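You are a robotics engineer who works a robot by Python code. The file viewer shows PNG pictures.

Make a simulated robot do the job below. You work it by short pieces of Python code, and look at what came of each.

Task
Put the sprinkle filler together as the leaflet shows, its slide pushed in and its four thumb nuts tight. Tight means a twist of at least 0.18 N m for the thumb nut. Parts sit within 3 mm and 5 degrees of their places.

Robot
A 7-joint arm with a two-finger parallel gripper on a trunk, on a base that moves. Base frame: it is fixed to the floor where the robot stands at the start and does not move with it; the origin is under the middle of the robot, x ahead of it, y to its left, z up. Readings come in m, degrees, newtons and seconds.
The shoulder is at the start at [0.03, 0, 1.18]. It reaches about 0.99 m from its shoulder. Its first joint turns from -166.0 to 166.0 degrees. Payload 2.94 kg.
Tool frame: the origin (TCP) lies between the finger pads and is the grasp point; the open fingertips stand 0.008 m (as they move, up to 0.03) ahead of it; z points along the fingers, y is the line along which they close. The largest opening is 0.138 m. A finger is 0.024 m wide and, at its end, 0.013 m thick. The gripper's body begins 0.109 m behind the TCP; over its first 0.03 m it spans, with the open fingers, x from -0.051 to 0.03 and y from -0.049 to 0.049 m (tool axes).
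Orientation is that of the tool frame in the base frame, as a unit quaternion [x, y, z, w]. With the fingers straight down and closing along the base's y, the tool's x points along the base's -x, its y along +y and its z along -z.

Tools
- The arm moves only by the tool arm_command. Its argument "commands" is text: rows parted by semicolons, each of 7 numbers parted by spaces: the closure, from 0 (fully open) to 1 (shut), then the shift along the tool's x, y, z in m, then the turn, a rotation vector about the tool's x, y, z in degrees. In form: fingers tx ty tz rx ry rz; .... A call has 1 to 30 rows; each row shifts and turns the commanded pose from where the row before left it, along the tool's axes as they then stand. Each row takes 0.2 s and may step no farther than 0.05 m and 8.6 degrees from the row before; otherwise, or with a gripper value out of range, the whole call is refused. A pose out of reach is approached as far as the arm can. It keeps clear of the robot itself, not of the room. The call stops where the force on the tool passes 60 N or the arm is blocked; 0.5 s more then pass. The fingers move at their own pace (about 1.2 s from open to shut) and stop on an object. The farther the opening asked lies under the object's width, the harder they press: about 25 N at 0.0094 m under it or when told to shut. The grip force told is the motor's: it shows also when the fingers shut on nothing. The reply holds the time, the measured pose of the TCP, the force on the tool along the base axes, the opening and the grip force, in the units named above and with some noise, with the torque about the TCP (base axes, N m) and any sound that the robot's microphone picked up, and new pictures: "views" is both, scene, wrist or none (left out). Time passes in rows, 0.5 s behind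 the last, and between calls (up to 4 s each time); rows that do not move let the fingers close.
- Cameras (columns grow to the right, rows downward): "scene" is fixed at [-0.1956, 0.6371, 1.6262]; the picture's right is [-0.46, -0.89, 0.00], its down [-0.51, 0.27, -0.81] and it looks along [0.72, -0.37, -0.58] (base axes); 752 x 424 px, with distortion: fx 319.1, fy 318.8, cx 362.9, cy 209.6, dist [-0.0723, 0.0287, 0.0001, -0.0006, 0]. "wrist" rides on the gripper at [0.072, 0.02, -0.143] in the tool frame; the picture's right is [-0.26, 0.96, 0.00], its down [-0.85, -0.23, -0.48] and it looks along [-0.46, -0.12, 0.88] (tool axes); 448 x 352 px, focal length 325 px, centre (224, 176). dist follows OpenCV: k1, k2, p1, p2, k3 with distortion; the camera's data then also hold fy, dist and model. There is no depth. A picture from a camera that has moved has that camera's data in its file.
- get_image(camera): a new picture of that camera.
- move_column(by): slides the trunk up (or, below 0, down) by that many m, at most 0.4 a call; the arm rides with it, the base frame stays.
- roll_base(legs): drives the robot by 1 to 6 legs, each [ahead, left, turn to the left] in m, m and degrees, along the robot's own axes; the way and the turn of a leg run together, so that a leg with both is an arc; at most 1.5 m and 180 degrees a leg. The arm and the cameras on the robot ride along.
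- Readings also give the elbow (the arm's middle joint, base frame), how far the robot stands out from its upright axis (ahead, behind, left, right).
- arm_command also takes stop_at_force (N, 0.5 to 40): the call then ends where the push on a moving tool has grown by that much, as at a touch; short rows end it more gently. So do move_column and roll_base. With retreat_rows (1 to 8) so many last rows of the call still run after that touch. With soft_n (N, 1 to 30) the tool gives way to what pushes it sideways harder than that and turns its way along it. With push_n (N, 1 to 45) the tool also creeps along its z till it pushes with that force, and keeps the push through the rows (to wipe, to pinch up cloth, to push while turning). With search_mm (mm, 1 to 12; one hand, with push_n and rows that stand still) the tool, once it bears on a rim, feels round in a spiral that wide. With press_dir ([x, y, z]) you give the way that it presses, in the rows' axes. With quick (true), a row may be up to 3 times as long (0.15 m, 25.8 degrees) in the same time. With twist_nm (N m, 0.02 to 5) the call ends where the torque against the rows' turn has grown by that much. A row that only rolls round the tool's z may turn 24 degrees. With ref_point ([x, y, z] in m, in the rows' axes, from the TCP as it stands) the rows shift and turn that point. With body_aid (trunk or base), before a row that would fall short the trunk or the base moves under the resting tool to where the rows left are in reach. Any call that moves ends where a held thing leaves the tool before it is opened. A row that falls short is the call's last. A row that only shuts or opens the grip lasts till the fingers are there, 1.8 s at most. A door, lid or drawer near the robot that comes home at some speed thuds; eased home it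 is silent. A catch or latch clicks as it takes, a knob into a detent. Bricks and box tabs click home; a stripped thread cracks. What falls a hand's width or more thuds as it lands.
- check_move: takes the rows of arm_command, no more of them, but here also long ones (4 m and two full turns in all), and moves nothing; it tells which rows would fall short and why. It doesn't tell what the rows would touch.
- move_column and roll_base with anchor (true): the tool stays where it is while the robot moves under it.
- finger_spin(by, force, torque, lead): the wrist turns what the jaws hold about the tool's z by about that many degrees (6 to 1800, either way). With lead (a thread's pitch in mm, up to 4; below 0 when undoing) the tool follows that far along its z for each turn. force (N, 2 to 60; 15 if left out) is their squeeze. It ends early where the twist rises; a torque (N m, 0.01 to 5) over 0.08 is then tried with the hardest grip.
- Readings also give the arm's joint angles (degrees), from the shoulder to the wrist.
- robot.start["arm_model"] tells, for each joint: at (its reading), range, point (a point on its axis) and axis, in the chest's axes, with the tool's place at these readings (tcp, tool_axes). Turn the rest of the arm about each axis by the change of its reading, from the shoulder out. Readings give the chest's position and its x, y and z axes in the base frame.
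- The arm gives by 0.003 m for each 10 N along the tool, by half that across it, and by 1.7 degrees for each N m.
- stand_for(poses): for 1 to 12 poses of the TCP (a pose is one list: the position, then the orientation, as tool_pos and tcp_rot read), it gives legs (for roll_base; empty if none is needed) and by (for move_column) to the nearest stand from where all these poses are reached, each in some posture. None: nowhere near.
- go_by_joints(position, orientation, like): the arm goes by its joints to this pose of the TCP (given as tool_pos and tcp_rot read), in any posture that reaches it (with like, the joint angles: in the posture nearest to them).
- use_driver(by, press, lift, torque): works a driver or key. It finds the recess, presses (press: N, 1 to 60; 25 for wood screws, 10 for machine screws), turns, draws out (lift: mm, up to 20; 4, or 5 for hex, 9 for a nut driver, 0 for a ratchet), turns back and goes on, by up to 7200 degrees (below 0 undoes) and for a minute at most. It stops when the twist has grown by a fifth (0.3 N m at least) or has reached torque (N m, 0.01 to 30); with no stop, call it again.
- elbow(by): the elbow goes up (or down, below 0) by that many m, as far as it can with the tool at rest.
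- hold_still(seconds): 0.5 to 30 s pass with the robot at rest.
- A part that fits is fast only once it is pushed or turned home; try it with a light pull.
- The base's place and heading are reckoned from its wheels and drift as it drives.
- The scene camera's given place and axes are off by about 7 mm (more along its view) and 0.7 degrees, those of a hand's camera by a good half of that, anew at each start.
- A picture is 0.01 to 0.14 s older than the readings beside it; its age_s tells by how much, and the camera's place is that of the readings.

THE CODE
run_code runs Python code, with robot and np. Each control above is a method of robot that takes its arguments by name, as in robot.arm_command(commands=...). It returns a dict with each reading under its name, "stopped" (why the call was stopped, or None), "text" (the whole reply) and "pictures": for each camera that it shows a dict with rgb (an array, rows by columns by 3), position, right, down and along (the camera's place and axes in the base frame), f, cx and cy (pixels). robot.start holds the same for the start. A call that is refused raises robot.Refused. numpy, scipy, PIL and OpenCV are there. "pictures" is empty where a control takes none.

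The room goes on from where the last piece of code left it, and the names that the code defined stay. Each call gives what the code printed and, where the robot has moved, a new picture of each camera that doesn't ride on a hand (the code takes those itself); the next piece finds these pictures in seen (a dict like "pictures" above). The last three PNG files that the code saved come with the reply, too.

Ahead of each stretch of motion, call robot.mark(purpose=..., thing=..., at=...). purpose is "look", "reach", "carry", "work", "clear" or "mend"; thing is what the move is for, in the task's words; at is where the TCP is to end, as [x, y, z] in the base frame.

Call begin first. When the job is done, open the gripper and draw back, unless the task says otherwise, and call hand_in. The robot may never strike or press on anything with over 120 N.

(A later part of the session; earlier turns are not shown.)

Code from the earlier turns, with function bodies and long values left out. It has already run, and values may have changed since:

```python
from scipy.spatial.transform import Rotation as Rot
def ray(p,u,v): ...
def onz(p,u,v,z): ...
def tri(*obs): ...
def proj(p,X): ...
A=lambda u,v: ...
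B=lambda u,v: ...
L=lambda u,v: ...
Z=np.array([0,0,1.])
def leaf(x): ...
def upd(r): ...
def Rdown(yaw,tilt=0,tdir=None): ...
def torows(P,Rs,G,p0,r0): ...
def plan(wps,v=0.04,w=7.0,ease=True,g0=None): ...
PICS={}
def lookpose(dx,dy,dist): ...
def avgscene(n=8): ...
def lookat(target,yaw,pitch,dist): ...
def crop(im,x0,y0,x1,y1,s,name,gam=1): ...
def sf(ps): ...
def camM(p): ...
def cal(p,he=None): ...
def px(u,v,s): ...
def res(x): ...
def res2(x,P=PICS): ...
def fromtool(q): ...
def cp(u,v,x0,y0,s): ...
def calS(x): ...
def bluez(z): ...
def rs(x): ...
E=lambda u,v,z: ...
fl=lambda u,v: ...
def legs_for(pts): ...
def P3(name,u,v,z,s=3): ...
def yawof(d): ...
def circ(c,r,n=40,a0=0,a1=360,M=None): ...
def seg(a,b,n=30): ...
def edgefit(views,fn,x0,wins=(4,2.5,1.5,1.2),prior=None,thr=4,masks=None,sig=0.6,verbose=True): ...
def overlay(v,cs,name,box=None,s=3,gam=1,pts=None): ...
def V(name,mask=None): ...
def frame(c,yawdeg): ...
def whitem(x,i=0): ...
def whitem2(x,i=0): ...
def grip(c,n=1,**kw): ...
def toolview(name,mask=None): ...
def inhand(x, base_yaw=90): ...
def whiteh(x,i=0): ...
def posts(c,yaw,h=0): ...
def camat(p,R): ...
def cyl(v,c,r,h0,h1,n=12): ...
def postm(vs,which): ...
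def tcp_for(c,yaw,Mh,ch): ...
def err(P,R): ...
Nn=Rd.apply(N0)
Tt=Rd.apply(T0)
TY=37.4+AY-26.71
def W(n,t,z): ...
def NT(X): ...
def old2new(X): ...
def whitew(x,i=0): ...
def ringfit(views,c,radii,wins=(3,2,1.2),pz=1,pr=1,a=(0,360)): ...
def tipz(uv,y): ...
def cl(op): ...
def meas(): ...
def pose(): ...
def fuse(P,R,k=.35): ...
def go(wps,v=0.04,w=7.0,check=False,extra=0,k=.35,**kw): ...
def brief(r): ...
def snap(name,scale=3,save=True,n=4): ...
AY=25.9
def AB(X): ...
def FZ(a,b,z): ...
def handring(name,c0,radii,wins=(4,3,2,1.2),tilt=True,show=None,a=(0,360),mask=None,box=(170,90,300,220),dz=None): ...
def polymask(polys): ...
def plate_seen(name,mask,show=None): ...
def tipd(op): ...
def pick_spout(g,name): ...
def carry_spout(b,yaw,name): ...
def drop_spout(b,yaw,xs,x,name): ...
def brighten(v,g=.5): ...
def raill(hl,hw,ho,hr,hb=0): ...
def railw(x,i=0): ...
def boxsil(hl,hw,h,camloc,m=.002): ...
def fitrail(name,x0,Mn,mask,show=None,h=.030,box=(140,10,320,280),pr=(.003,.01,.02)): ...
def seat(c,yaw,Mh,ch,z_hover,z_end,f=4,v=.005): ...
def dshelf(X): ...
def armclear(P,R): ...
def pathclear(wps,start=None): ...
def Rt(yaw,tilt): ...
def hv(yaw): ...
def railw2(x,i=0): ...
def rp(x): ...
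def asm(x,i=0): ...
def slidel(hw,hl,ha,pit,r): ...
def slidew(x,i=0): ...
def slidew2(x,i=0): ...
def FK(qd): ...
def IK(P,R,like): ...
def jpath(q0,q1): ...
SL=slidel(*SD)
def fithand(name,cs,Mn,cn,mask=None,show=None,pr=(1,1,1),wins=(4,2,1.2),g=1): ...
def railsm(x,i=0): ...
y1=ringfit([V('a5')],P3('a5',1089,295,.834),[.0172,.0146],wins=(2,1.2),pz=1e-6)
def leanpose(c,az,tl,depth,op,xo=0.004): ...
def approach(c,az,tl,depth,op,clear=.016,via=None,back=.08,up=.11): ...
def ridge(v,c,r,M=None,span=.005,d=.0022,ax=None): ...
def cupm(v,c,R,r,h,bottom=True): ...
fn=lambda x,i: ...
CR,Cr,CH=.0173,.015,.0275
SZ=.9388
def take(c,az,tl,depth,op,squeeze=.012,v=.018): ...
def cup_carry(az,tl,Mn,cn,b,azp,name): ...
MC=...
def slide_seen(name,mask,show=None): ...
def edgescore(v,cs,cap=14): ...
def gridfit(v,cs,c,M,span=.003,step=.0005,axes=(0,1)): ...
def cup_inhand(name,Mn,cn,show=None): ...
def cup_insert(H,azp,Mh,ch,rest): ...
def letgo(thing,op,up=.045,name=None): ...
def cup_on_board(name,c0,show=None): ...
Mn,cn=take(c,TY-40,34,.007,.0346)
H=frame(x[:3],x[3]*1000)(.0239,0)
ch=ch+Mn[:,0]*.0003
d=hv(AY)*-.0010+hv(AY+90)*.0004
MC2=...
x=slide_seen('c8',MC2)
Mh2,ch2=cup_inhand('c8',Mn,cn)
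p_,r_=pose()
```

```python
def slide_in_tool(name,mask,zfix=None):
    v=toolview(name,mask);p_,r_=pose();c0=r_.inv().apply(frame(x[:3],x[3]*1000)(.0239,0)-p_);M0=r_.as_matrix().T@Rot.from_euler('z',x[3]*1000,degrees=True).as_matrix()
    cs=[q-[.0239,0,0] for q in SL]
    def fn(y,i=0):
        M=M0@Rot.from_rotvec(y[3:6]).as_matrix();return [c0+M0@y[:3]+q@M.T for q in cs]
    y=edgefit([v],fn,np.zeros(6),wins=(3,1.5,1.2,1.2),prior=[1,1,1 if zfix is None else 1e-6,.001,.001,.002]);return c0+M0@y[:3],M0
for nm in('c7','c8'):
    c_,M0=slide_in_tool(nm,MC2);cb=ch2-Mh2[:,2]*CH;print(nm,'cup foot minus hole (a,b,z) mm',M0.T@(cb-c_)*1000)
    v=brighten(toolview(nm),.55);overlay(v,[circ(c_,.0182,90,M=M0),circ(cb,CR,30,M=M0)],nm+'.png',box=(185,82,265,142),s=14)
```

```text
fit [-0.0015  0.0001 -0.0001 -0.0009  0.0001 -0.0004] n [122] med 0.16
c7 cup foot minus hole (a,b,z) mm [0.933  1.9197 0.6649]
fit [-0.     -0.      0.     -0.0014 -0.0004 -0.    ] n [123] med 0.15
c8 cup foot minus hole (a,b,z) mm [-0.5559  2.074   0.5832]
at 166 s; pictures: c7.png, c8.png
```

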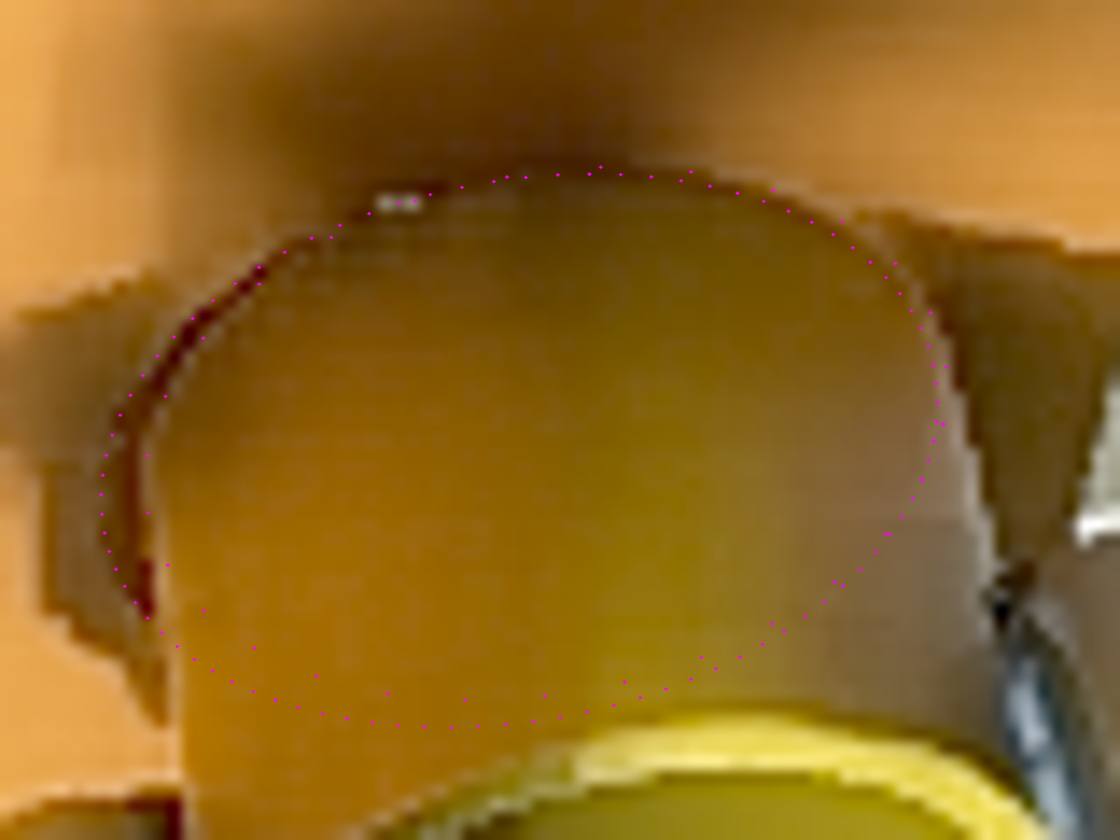

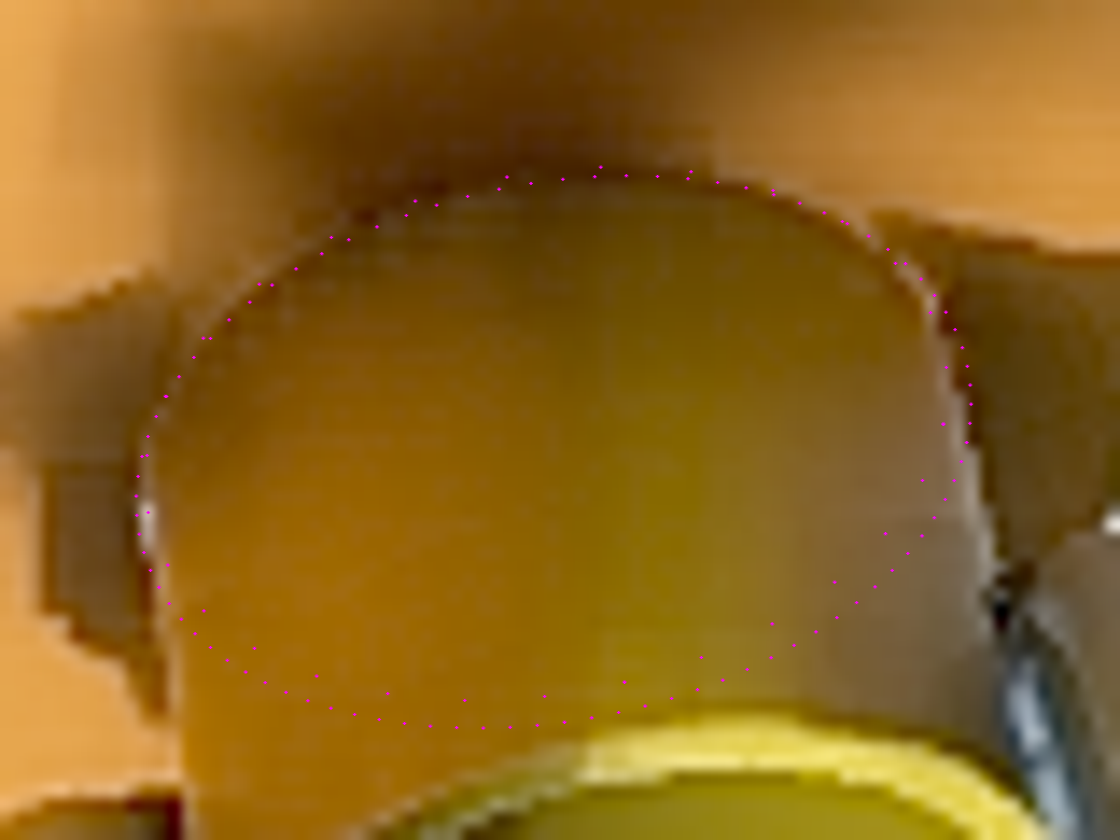

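```python
p_,r_=pose();d=hv(AY)*.0003+hv(AY+90)*-.0012
go([(p_+d+Z*.0015,r_,None)],v=.004,k=0)
r=go([(p_+d-Z*.014,r_,None)],v=.004,stop_at_force=2.5,k=.15)
p_,r_=pose();print((p_+r_.apply(ch))[2]-H[2])
```

```text
innov mm [-0.   0.1  0.9] deg [-0.12  0.11 -0.04]
pos [0.709  0.009  0.9879] NT [ 0.5812 -0.4196  0.9879] F [-0.6, 0.4, 0.4] M [0.01, 0.0, 0.01] open 0.0338 gf 25.1 J [-50  43 -39 102 -12  29  78] t 166.4
   innov mm [ 0.  -0.   0.7] deg [-0.08  0.04 -0.01]
pos [0.709  0.009  0.9725] NT [ 0.5812 -0.4197  0.9725] F [0.3, 0.1, 0.0] M [-0.01, 0.02, 0.0] open 0.0338 gf 24.8 J [-50  44 -39 102 -12  27  79] t 167.7
0.013705151228282864
at 168 s; pictures: scene
```

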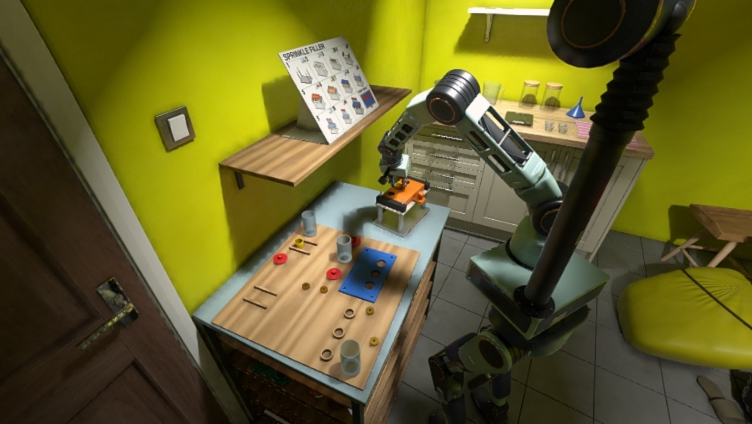

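```python
letgo('yellow cup',.05,name='c9')
wps,Pg=approach(np.r_[y1[:2],.834],TY-25,40,.007,.0346,via=[(W(.575,-.2,1.02),Rt(-28,36),None),(W(.655,-.05,1.0),Rt(-3,40),None)],up=.095);go(wps,check=True)
```

```text
pos [0.709  0.009  0.9725] NT [ 0.5812 -0.4197  0.9725] F [0.2, -0.2, -0.9] M [-0.03, 0.01, 0.01] open 0.0501 gf 0.0 J [-50  44 -39 102 -12  27  79] t 168.5
  > mean force: [0.54, -0.1, 0.02]
   innov mm [ 0.3  0.9 -0.2] deg [-0.05  0.09  0.04]
pos [0.7091 0.0093 1.0175] NT [ 0.5815 -0.4195  1.0175] F [-0.1, 0.6, -0.3] M [-0.01, 0.01, 0.0] open 0.0501 gf 0.1 J [-50  40 -40 101 -12  32  77] t 169.4
forearm, hand axis, camera, reach
 [[0.1396 0.1278 0.1367 0.5023]
 [0.178  0.1344 0.1929 0.4687]
 [0.1295 0.1163 0.195  0.5054]
 [0.0926 0.096  0.1999 0.5865]]
17 every row is in reach
at 169 s; pictures: scene, c9.png
```

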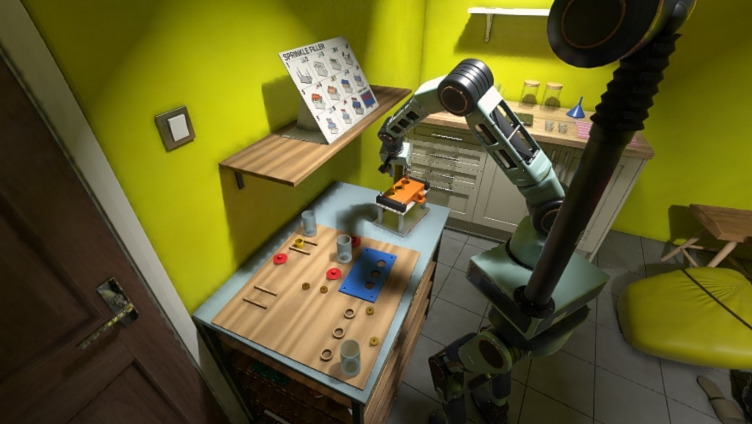

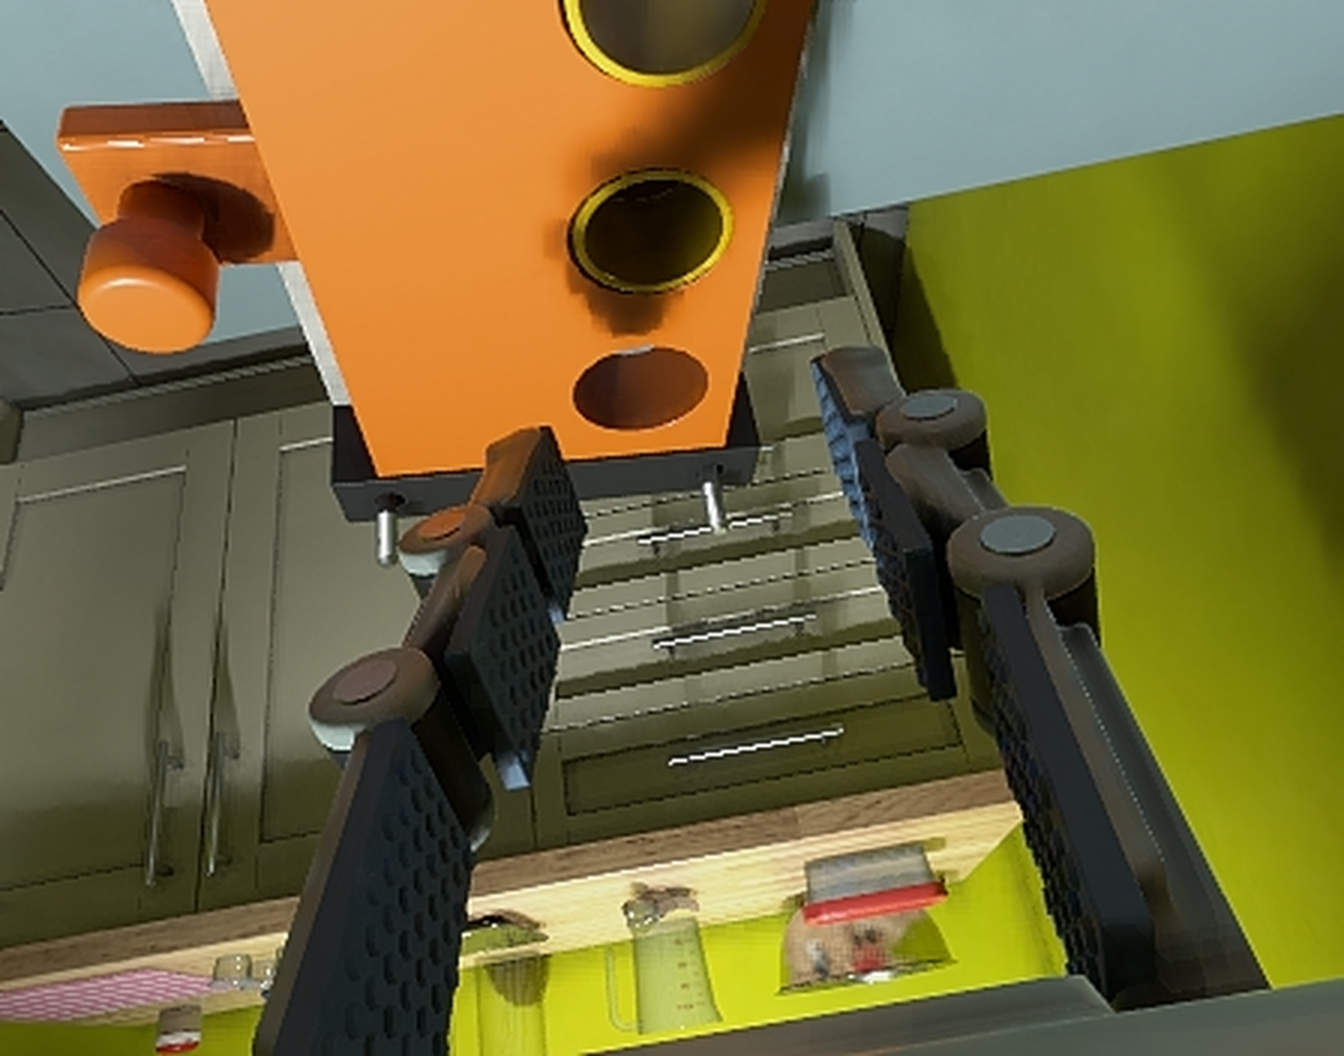

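```python
robot.mark(purpose='reach',thing='yellow cup',at=Pg.tolist())
go(wps,v=.036,w=6.5);snap('d1',n=6)
c=cup_on_board('d1',np.r_[y1[:2],.834],'a.png')
```

```text
innov mm [-0.6 -0.2  1.9] deg [ 0.02 -0.17 -0.08]
pos [0.687  0.4287 0.8854] NT [ 0.8136 -0.0695  0.8854] F [-0.8, 0.3, -0.6] M [0.02, 0.01, 0.0] open 0.0501 gf 0.1 J [-67  62 -26  80 -28  12  74] t 173.4
cup at [ 0.8471 -0.0846  0.834 ] moved [0.125 0.5   0.   ]
at 173 s; pictures: scene, d1.png, a.png
```

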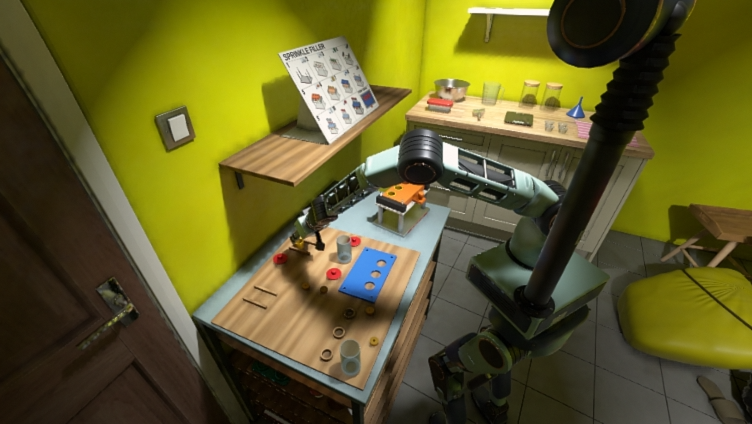

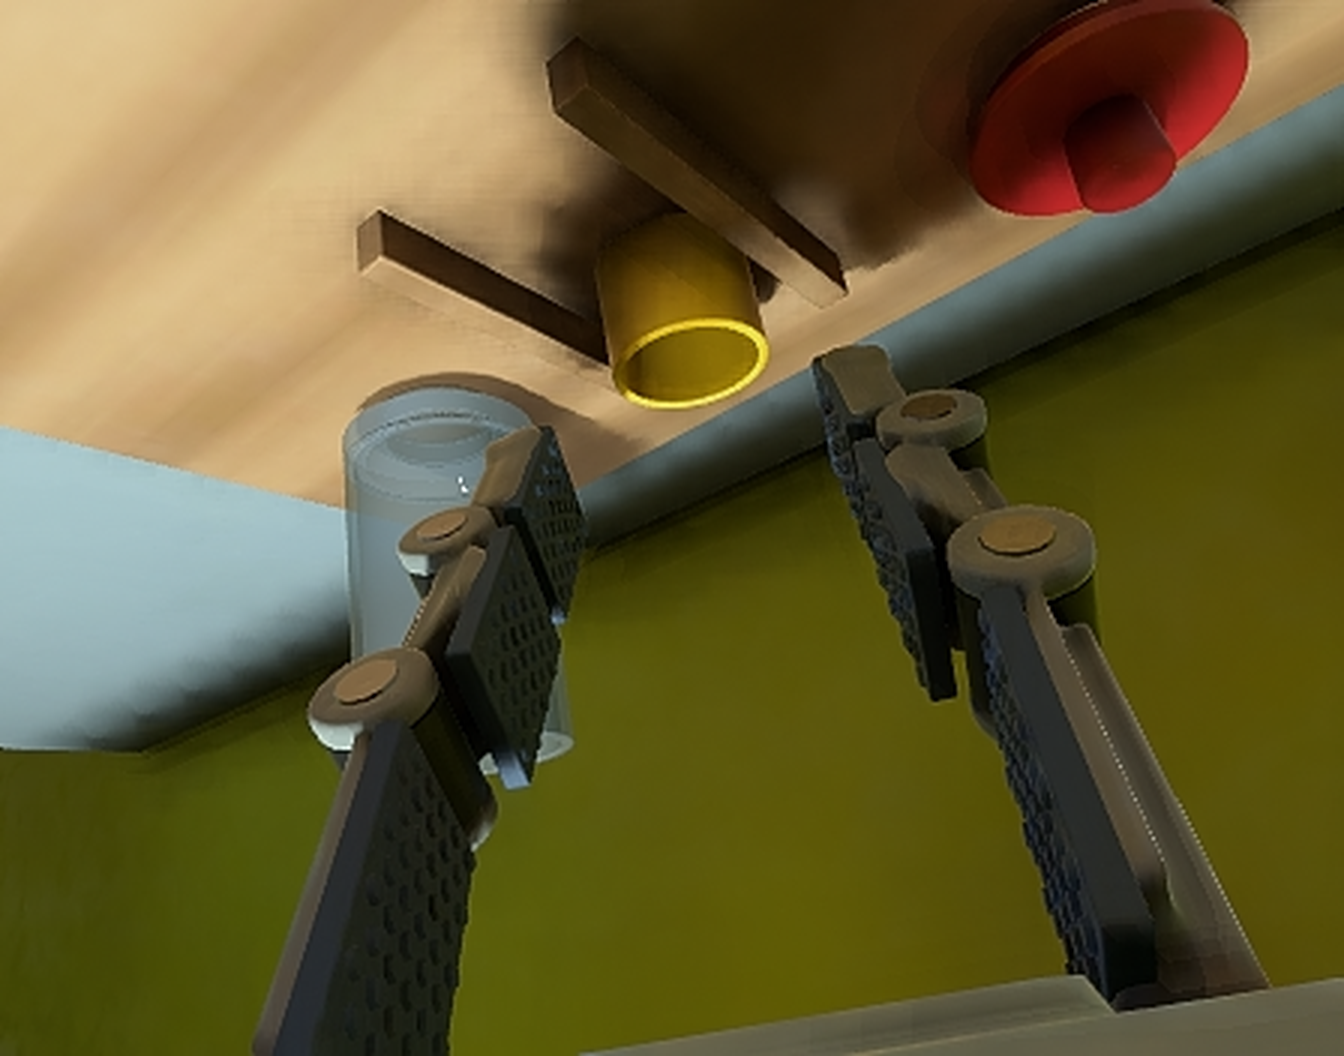

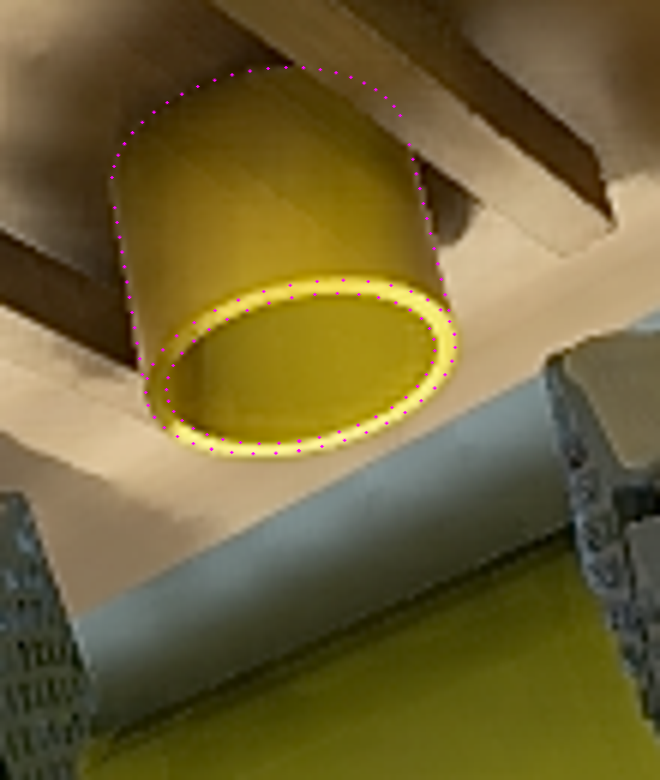

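```python
Mn,cn=take(c,TY-25,40,.0065,.0346)
p_,r_=pose();az=TY-25;azp=-50;Ph,Rh=tcp_for(FZ(.0258,-.0552,SZ+CH+.030),azp,Mn,cn)
robot.mark(purpose='carry',thing='yellow cup',at=(Ph-Z*.045).tolist())
wps=[(p_+Z*.032,r_,None),(p_+Z*.10-hv(az)*.08-Nn*.035,Rt(2,40),None),(W(.62,-.12,1.02),Rt(-28,40),None),(Ph+Z*.008+hv(AY+90)*.08,Rh,None),(Ph,Rh,None)]
pathclear(wps);go(wps,check=True)
go(wps,v=.036,w=6.5);snap('d2',n=8)
Mh,ch=cup_inhand('d2',Mn,cn,'a.png');x=slide_seen('d2',MC,'b.png')
```

```text
innov mm [ 0.5 -0.1  0.9] deg [ 0.04 -0.19 -0.05]
pos [0.707  0.4333 0.8534] NT [ 0.8324 -0.0777  0.8534] F [0.3, -0.3, -0.5] M [-0.03, -0.01, 0.02] open 0.0501 gf 0.0 J [-64  68 -25  74 -28  12  73] t 174.4
pos [0.707  0.4333 0.8534] NT [ 0.8324 -0.0777  0.8534] F [0.7, -0.1, 0.2] M [0.02, 0.0, 0.02] open 0.0347 gf 25.0 J [-64  68 -25  74 -28  12  73] t 175.1
  > mean force: [-0.22, -0.01, 0.05]
forearm, hand axis, camera, reach
 [[0.0813 0.0906 0.228  0.6082]
 [0.0813 0.085  0.1885 0.6026]
 [0.1187 0.1073 0.1616 0.5227]
 [0.1267 0.1199 0.1358 0.4976]
 [0.1267 0.1199 0.1358 0.5037]]
19 every row is in reach
   innov mm [ 1.2 -0.8 -0.8] deg [-0.15  0.16  0.16]
pos [ 0.7306 -0.0369  1.0154] NT [ 0.5712 -0.4693  1.0154] F [0.4, -0.2, 0.3] M [0.01, 0.0, 0.01] open 0.0347 gf 25.0 J [-49  44 -43 101 -18  29  82] t 179.7
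grid [-0.625 -0.375  0.   ] cup shift [-1.5173 -0.3607  0.449 ] turn [ 0.1863  0.2314 -0.1319]
slide seen [ 0.0015 -0.0011  0.9398] 25.515963550731747
at 180 s; pictures: scene, d2.png, a.png, b.png
```

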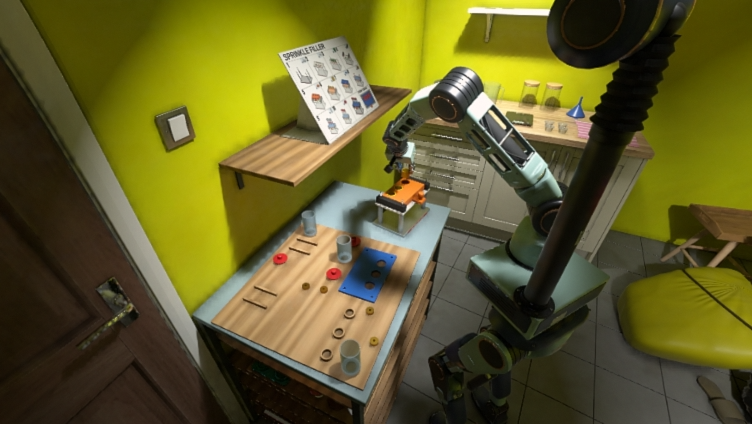

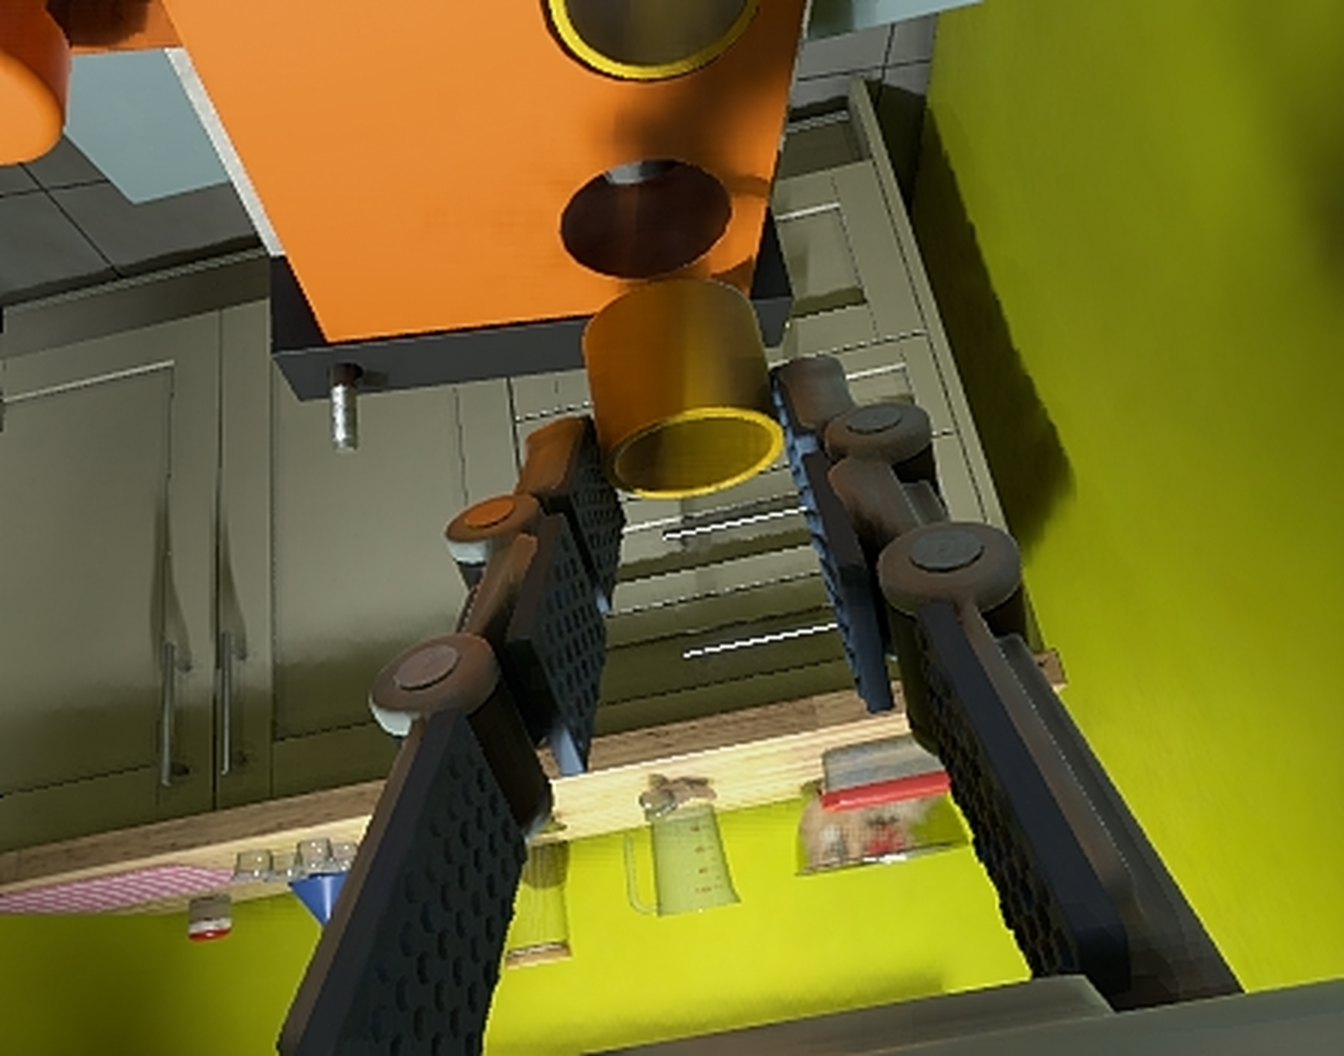

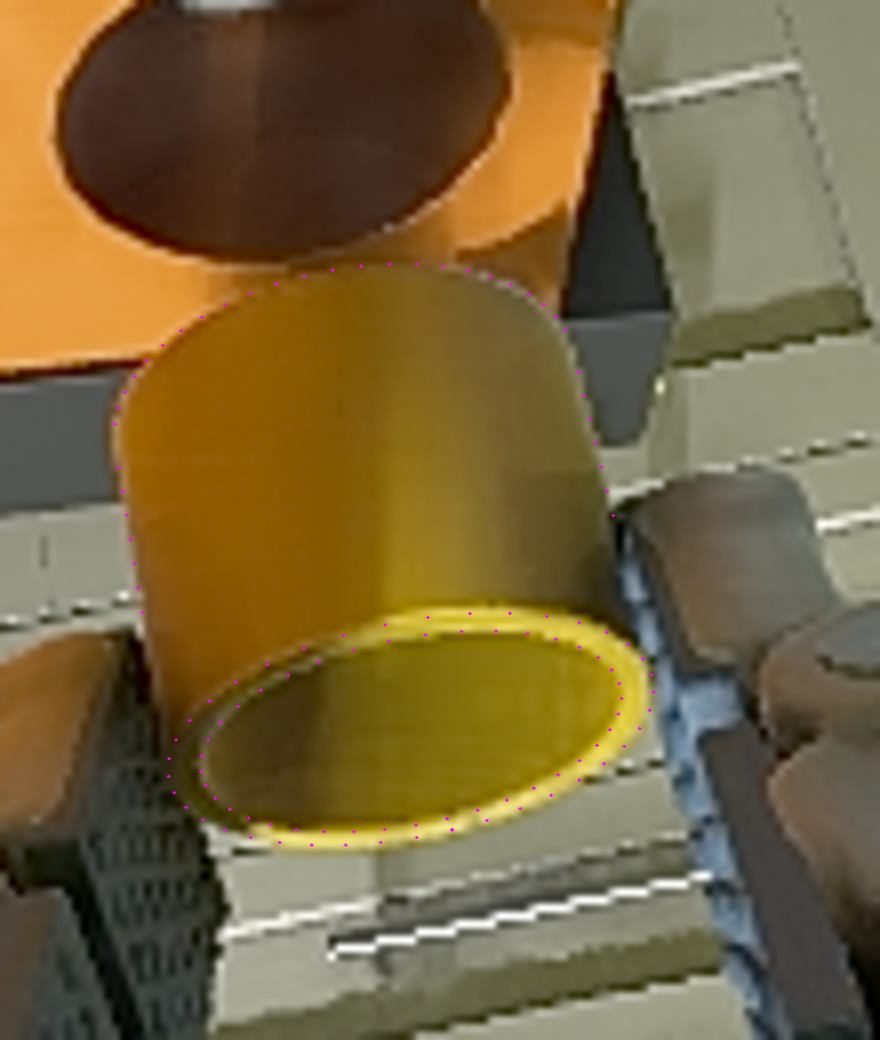

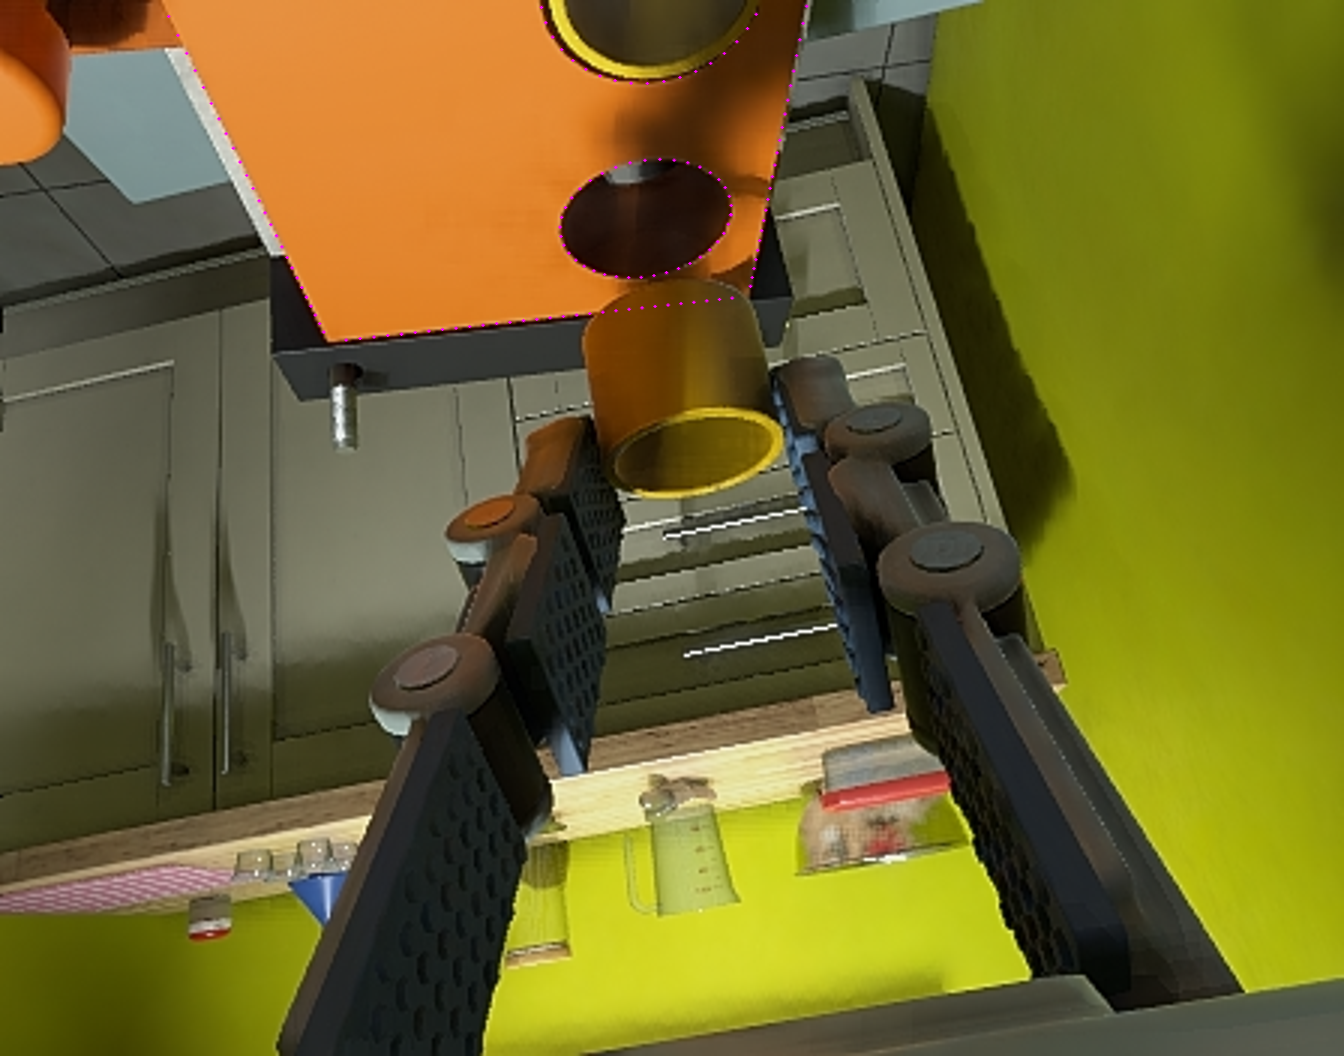

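```python
H=frame(x[:3],x[3]*1000)(.0239,-.0548)
P,R=tcp_for(np.r_[H[:2],H[2]+CH+.0045],azp,Mh,ch+Mn[:,0]*.0003);go([(P,R,None)],v=.016,k=0)
snap('d3',n=12,save=False)
x=slide_seen('d3',MC2,'b.png');Mh2,ch2=cup_inhand('d3',Mn,cn)
p_,r_=pose();foot=p_+r_.apply(ch2-Mh2[:,2]*CH);hole=frame(x[:3],x[3]*1000)(.0239,-.0548);print('foot',AB(foot),'hole',AB(hole),(AB(foot)-AB(hole))*1000)
overlay(brighten(V('d3'),.6),[circ(hole,.0182,90),circ(foot,CR,30)],'a.png',box=(180,75,265,142),s=14)
```

```text
innov mm [ 0.4  0.1 -0.5] deg [ 0.03 -0.18  0.12]
pos [ 0.7307 -0.0383  0.9907] NT [ 0.5705 -0.4706  0.9907] F [-0.5, 0.0, 0.3] M [0.01, -0.02, -0.01] open 0.0347 gf 24.6 J [-50  46 -43 102 -18  25  85] t 180.4
slide seen [ 0.0019 -0.001   0.9398] 25.56233855322761
grid [-0.75 -0.5  -0.  ] cup shift [-1.2262 -0.4643  0.2991] turn [ 0.2376  0.2314 -0.1619]
foot [ 0.0249 -0.0561  0.9442] hole [ 0.0255 -0.0559  0.9398] [-0.6105 -0.1629  4.4138]
at 180 s; pictures: scene, b.png, a.png
```

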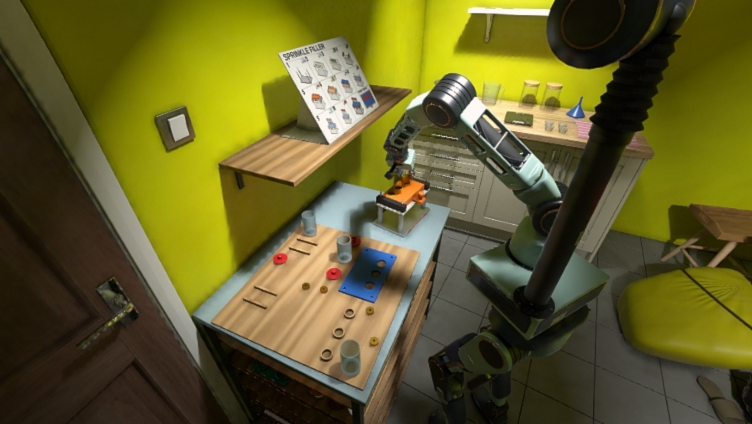

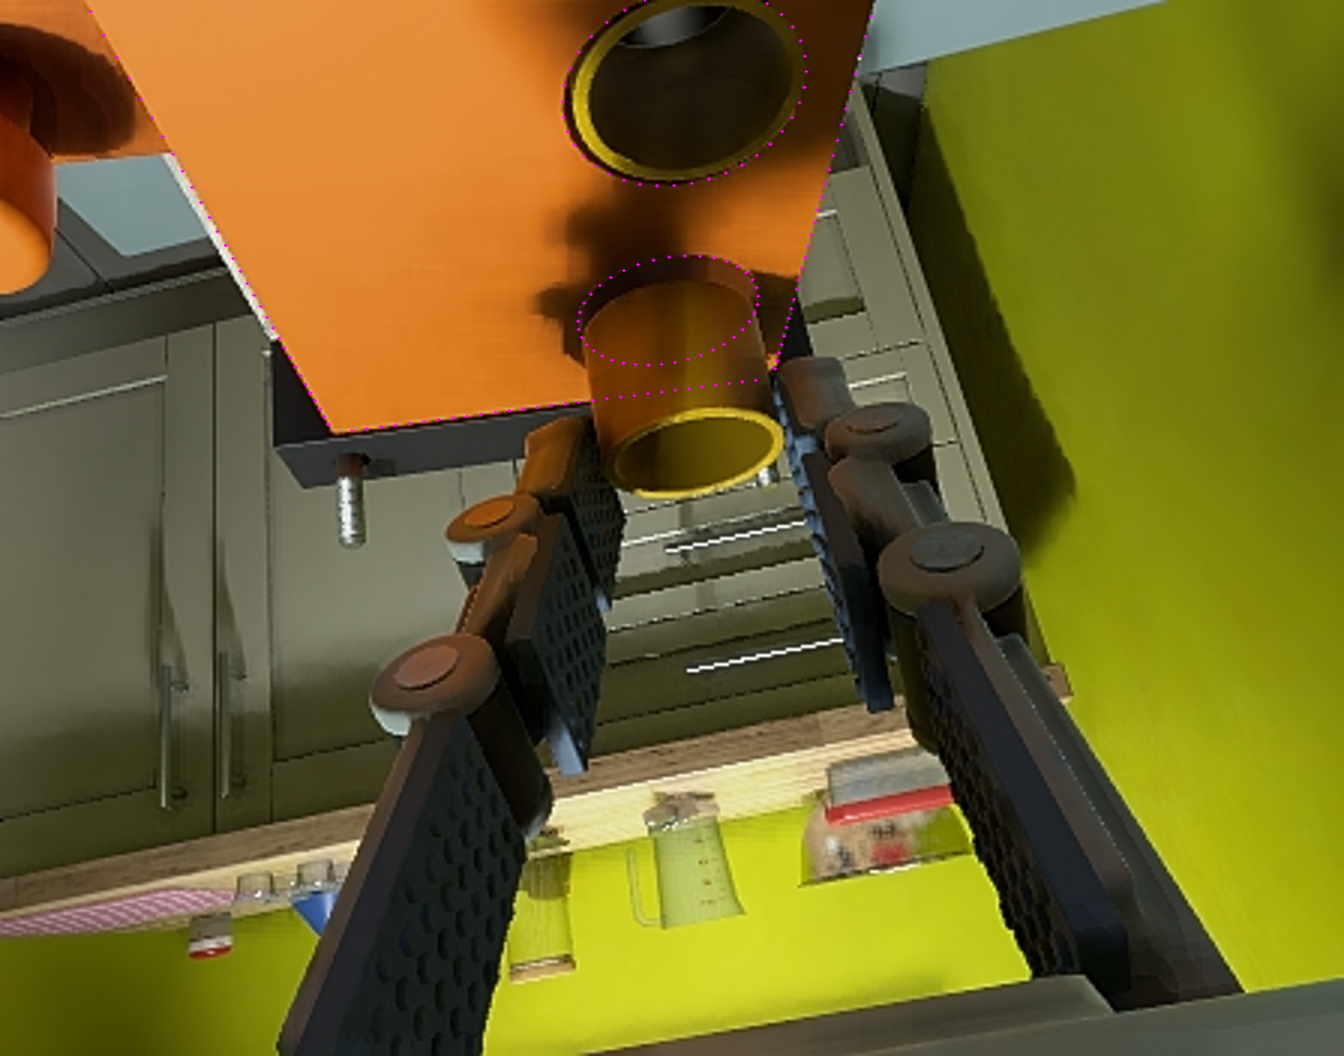

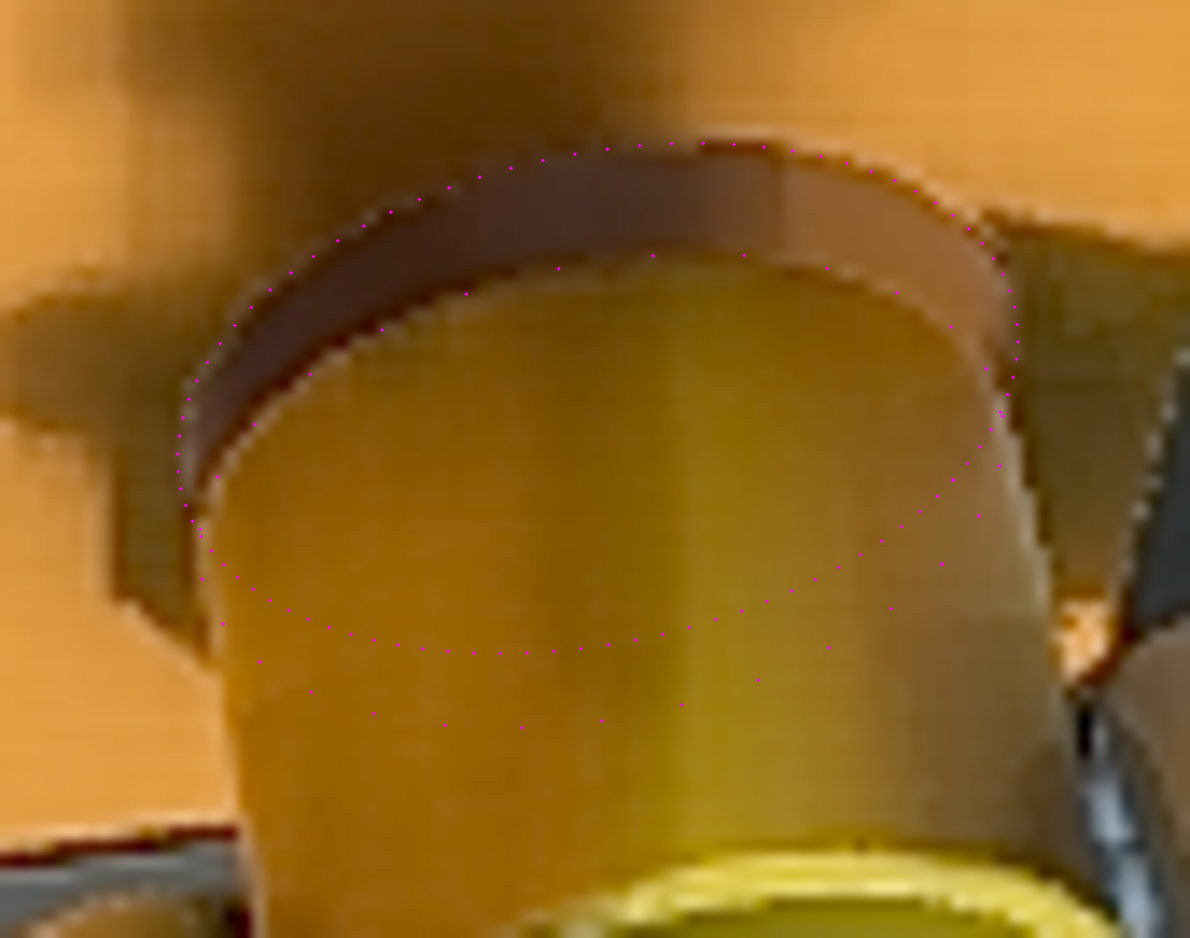

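```python
p_,r_=pose();d=hv(AY)*.0005+hv(AY+90)*.0003
r=go([(p_+d-Z*.002,r_,None),(p_+d-Z*.0185,r_,None)],v=.003,stop_at_force=2.5,k=.15)
p_,r_=pose();top=(p_+r_.apply(ch))[2]-H[2];print(top)
```

```text
innov mm [-0.3  0.1  1. ] deg [ 0.08 -0.13  0.21]
pos [ 0.731  -0.0378  0.9724] NT [ 0.571  -0.4704  0.9724] F [-0.5, -1.0, -0.1] M [0.01, -0.01, -0.01] open 0.0347 gf 25.2 J [-49  49 -43 102 -17  23  86] t 182.2
0.013646073804469472
at 182 s; pictures: scene
```

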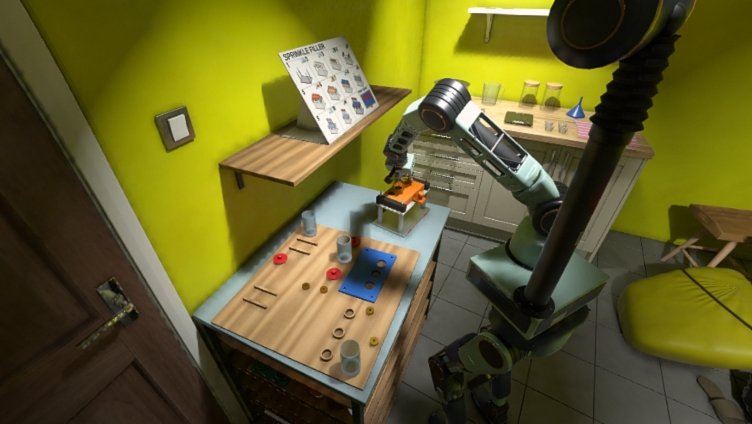

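```python
letgo('yellow cup',.05,name='d4')
bc_=W(.548,-.071,.811);by=TY+2.4;Fb=frame(bc_,by);Rb=Rdown(by-90)
Pg=Fb(0,.028,.0085)
robot.mark(purpose='reach',thing='blue plate',at=Pg.tolist())
wps=[(W(.545,-.25,1.02),Rt(-51,18),cl(.09)),(Pg+Z*.16-Tt*.02,Rb,cl(.13)),(Pg+Z*.105,Rb,cl(.134))]
pathclear(wps);go(wps);snap('e1',n=8);
```

```text
pos [ 0.731  -0.0378  0.9724] NT [ 0.571  -0.4704  0.9724] F [-0.8, 1.2, 0.2] M [-0.02, 0.01, 0.0] open 0.0499 gf 0.1 J [-49  49 -43 102 -17  23  86] t 183.0
  > mean force: [0.14, -0.26, -0.21]
   innov mm [ 0.5  1.4 -0.2] deg [ 0.14 -0.13  0.21]
pos [ 0.7312 -0.0373  1.0173] NT [ 0.5714 -0.4701  1.0173] F [0.2, -0.1, -1.2] M [0.01, 0.01, 0.02] open 0.0499 gf 0.0 J [-50  43 -44 101 -18  28  83] t 183.9
forearm, hand axis, camera, reach
 [[0.1408 0.1358 0.142  0.5029]
 [0.1597 0.1512 0.141  0.4664]
 [0.1512 0.1512 0.141  0.4664]]
   innov mm [ 1.9  1.4 -1. ] deg [-0.12 -0.19 -0.36]
pos [0.4577 0.2915 0.9242] NT [ 0.5477 -0.043   0.9242] F [0.1, 0.5, -0.1] M [-0.05, 0.01, -0.01] open 0.1345 gf 0.1 J [-61  36 -16 109  15  37  86] t 187.3
at 187 s; pictures: scene, d4.png, e1.png
```

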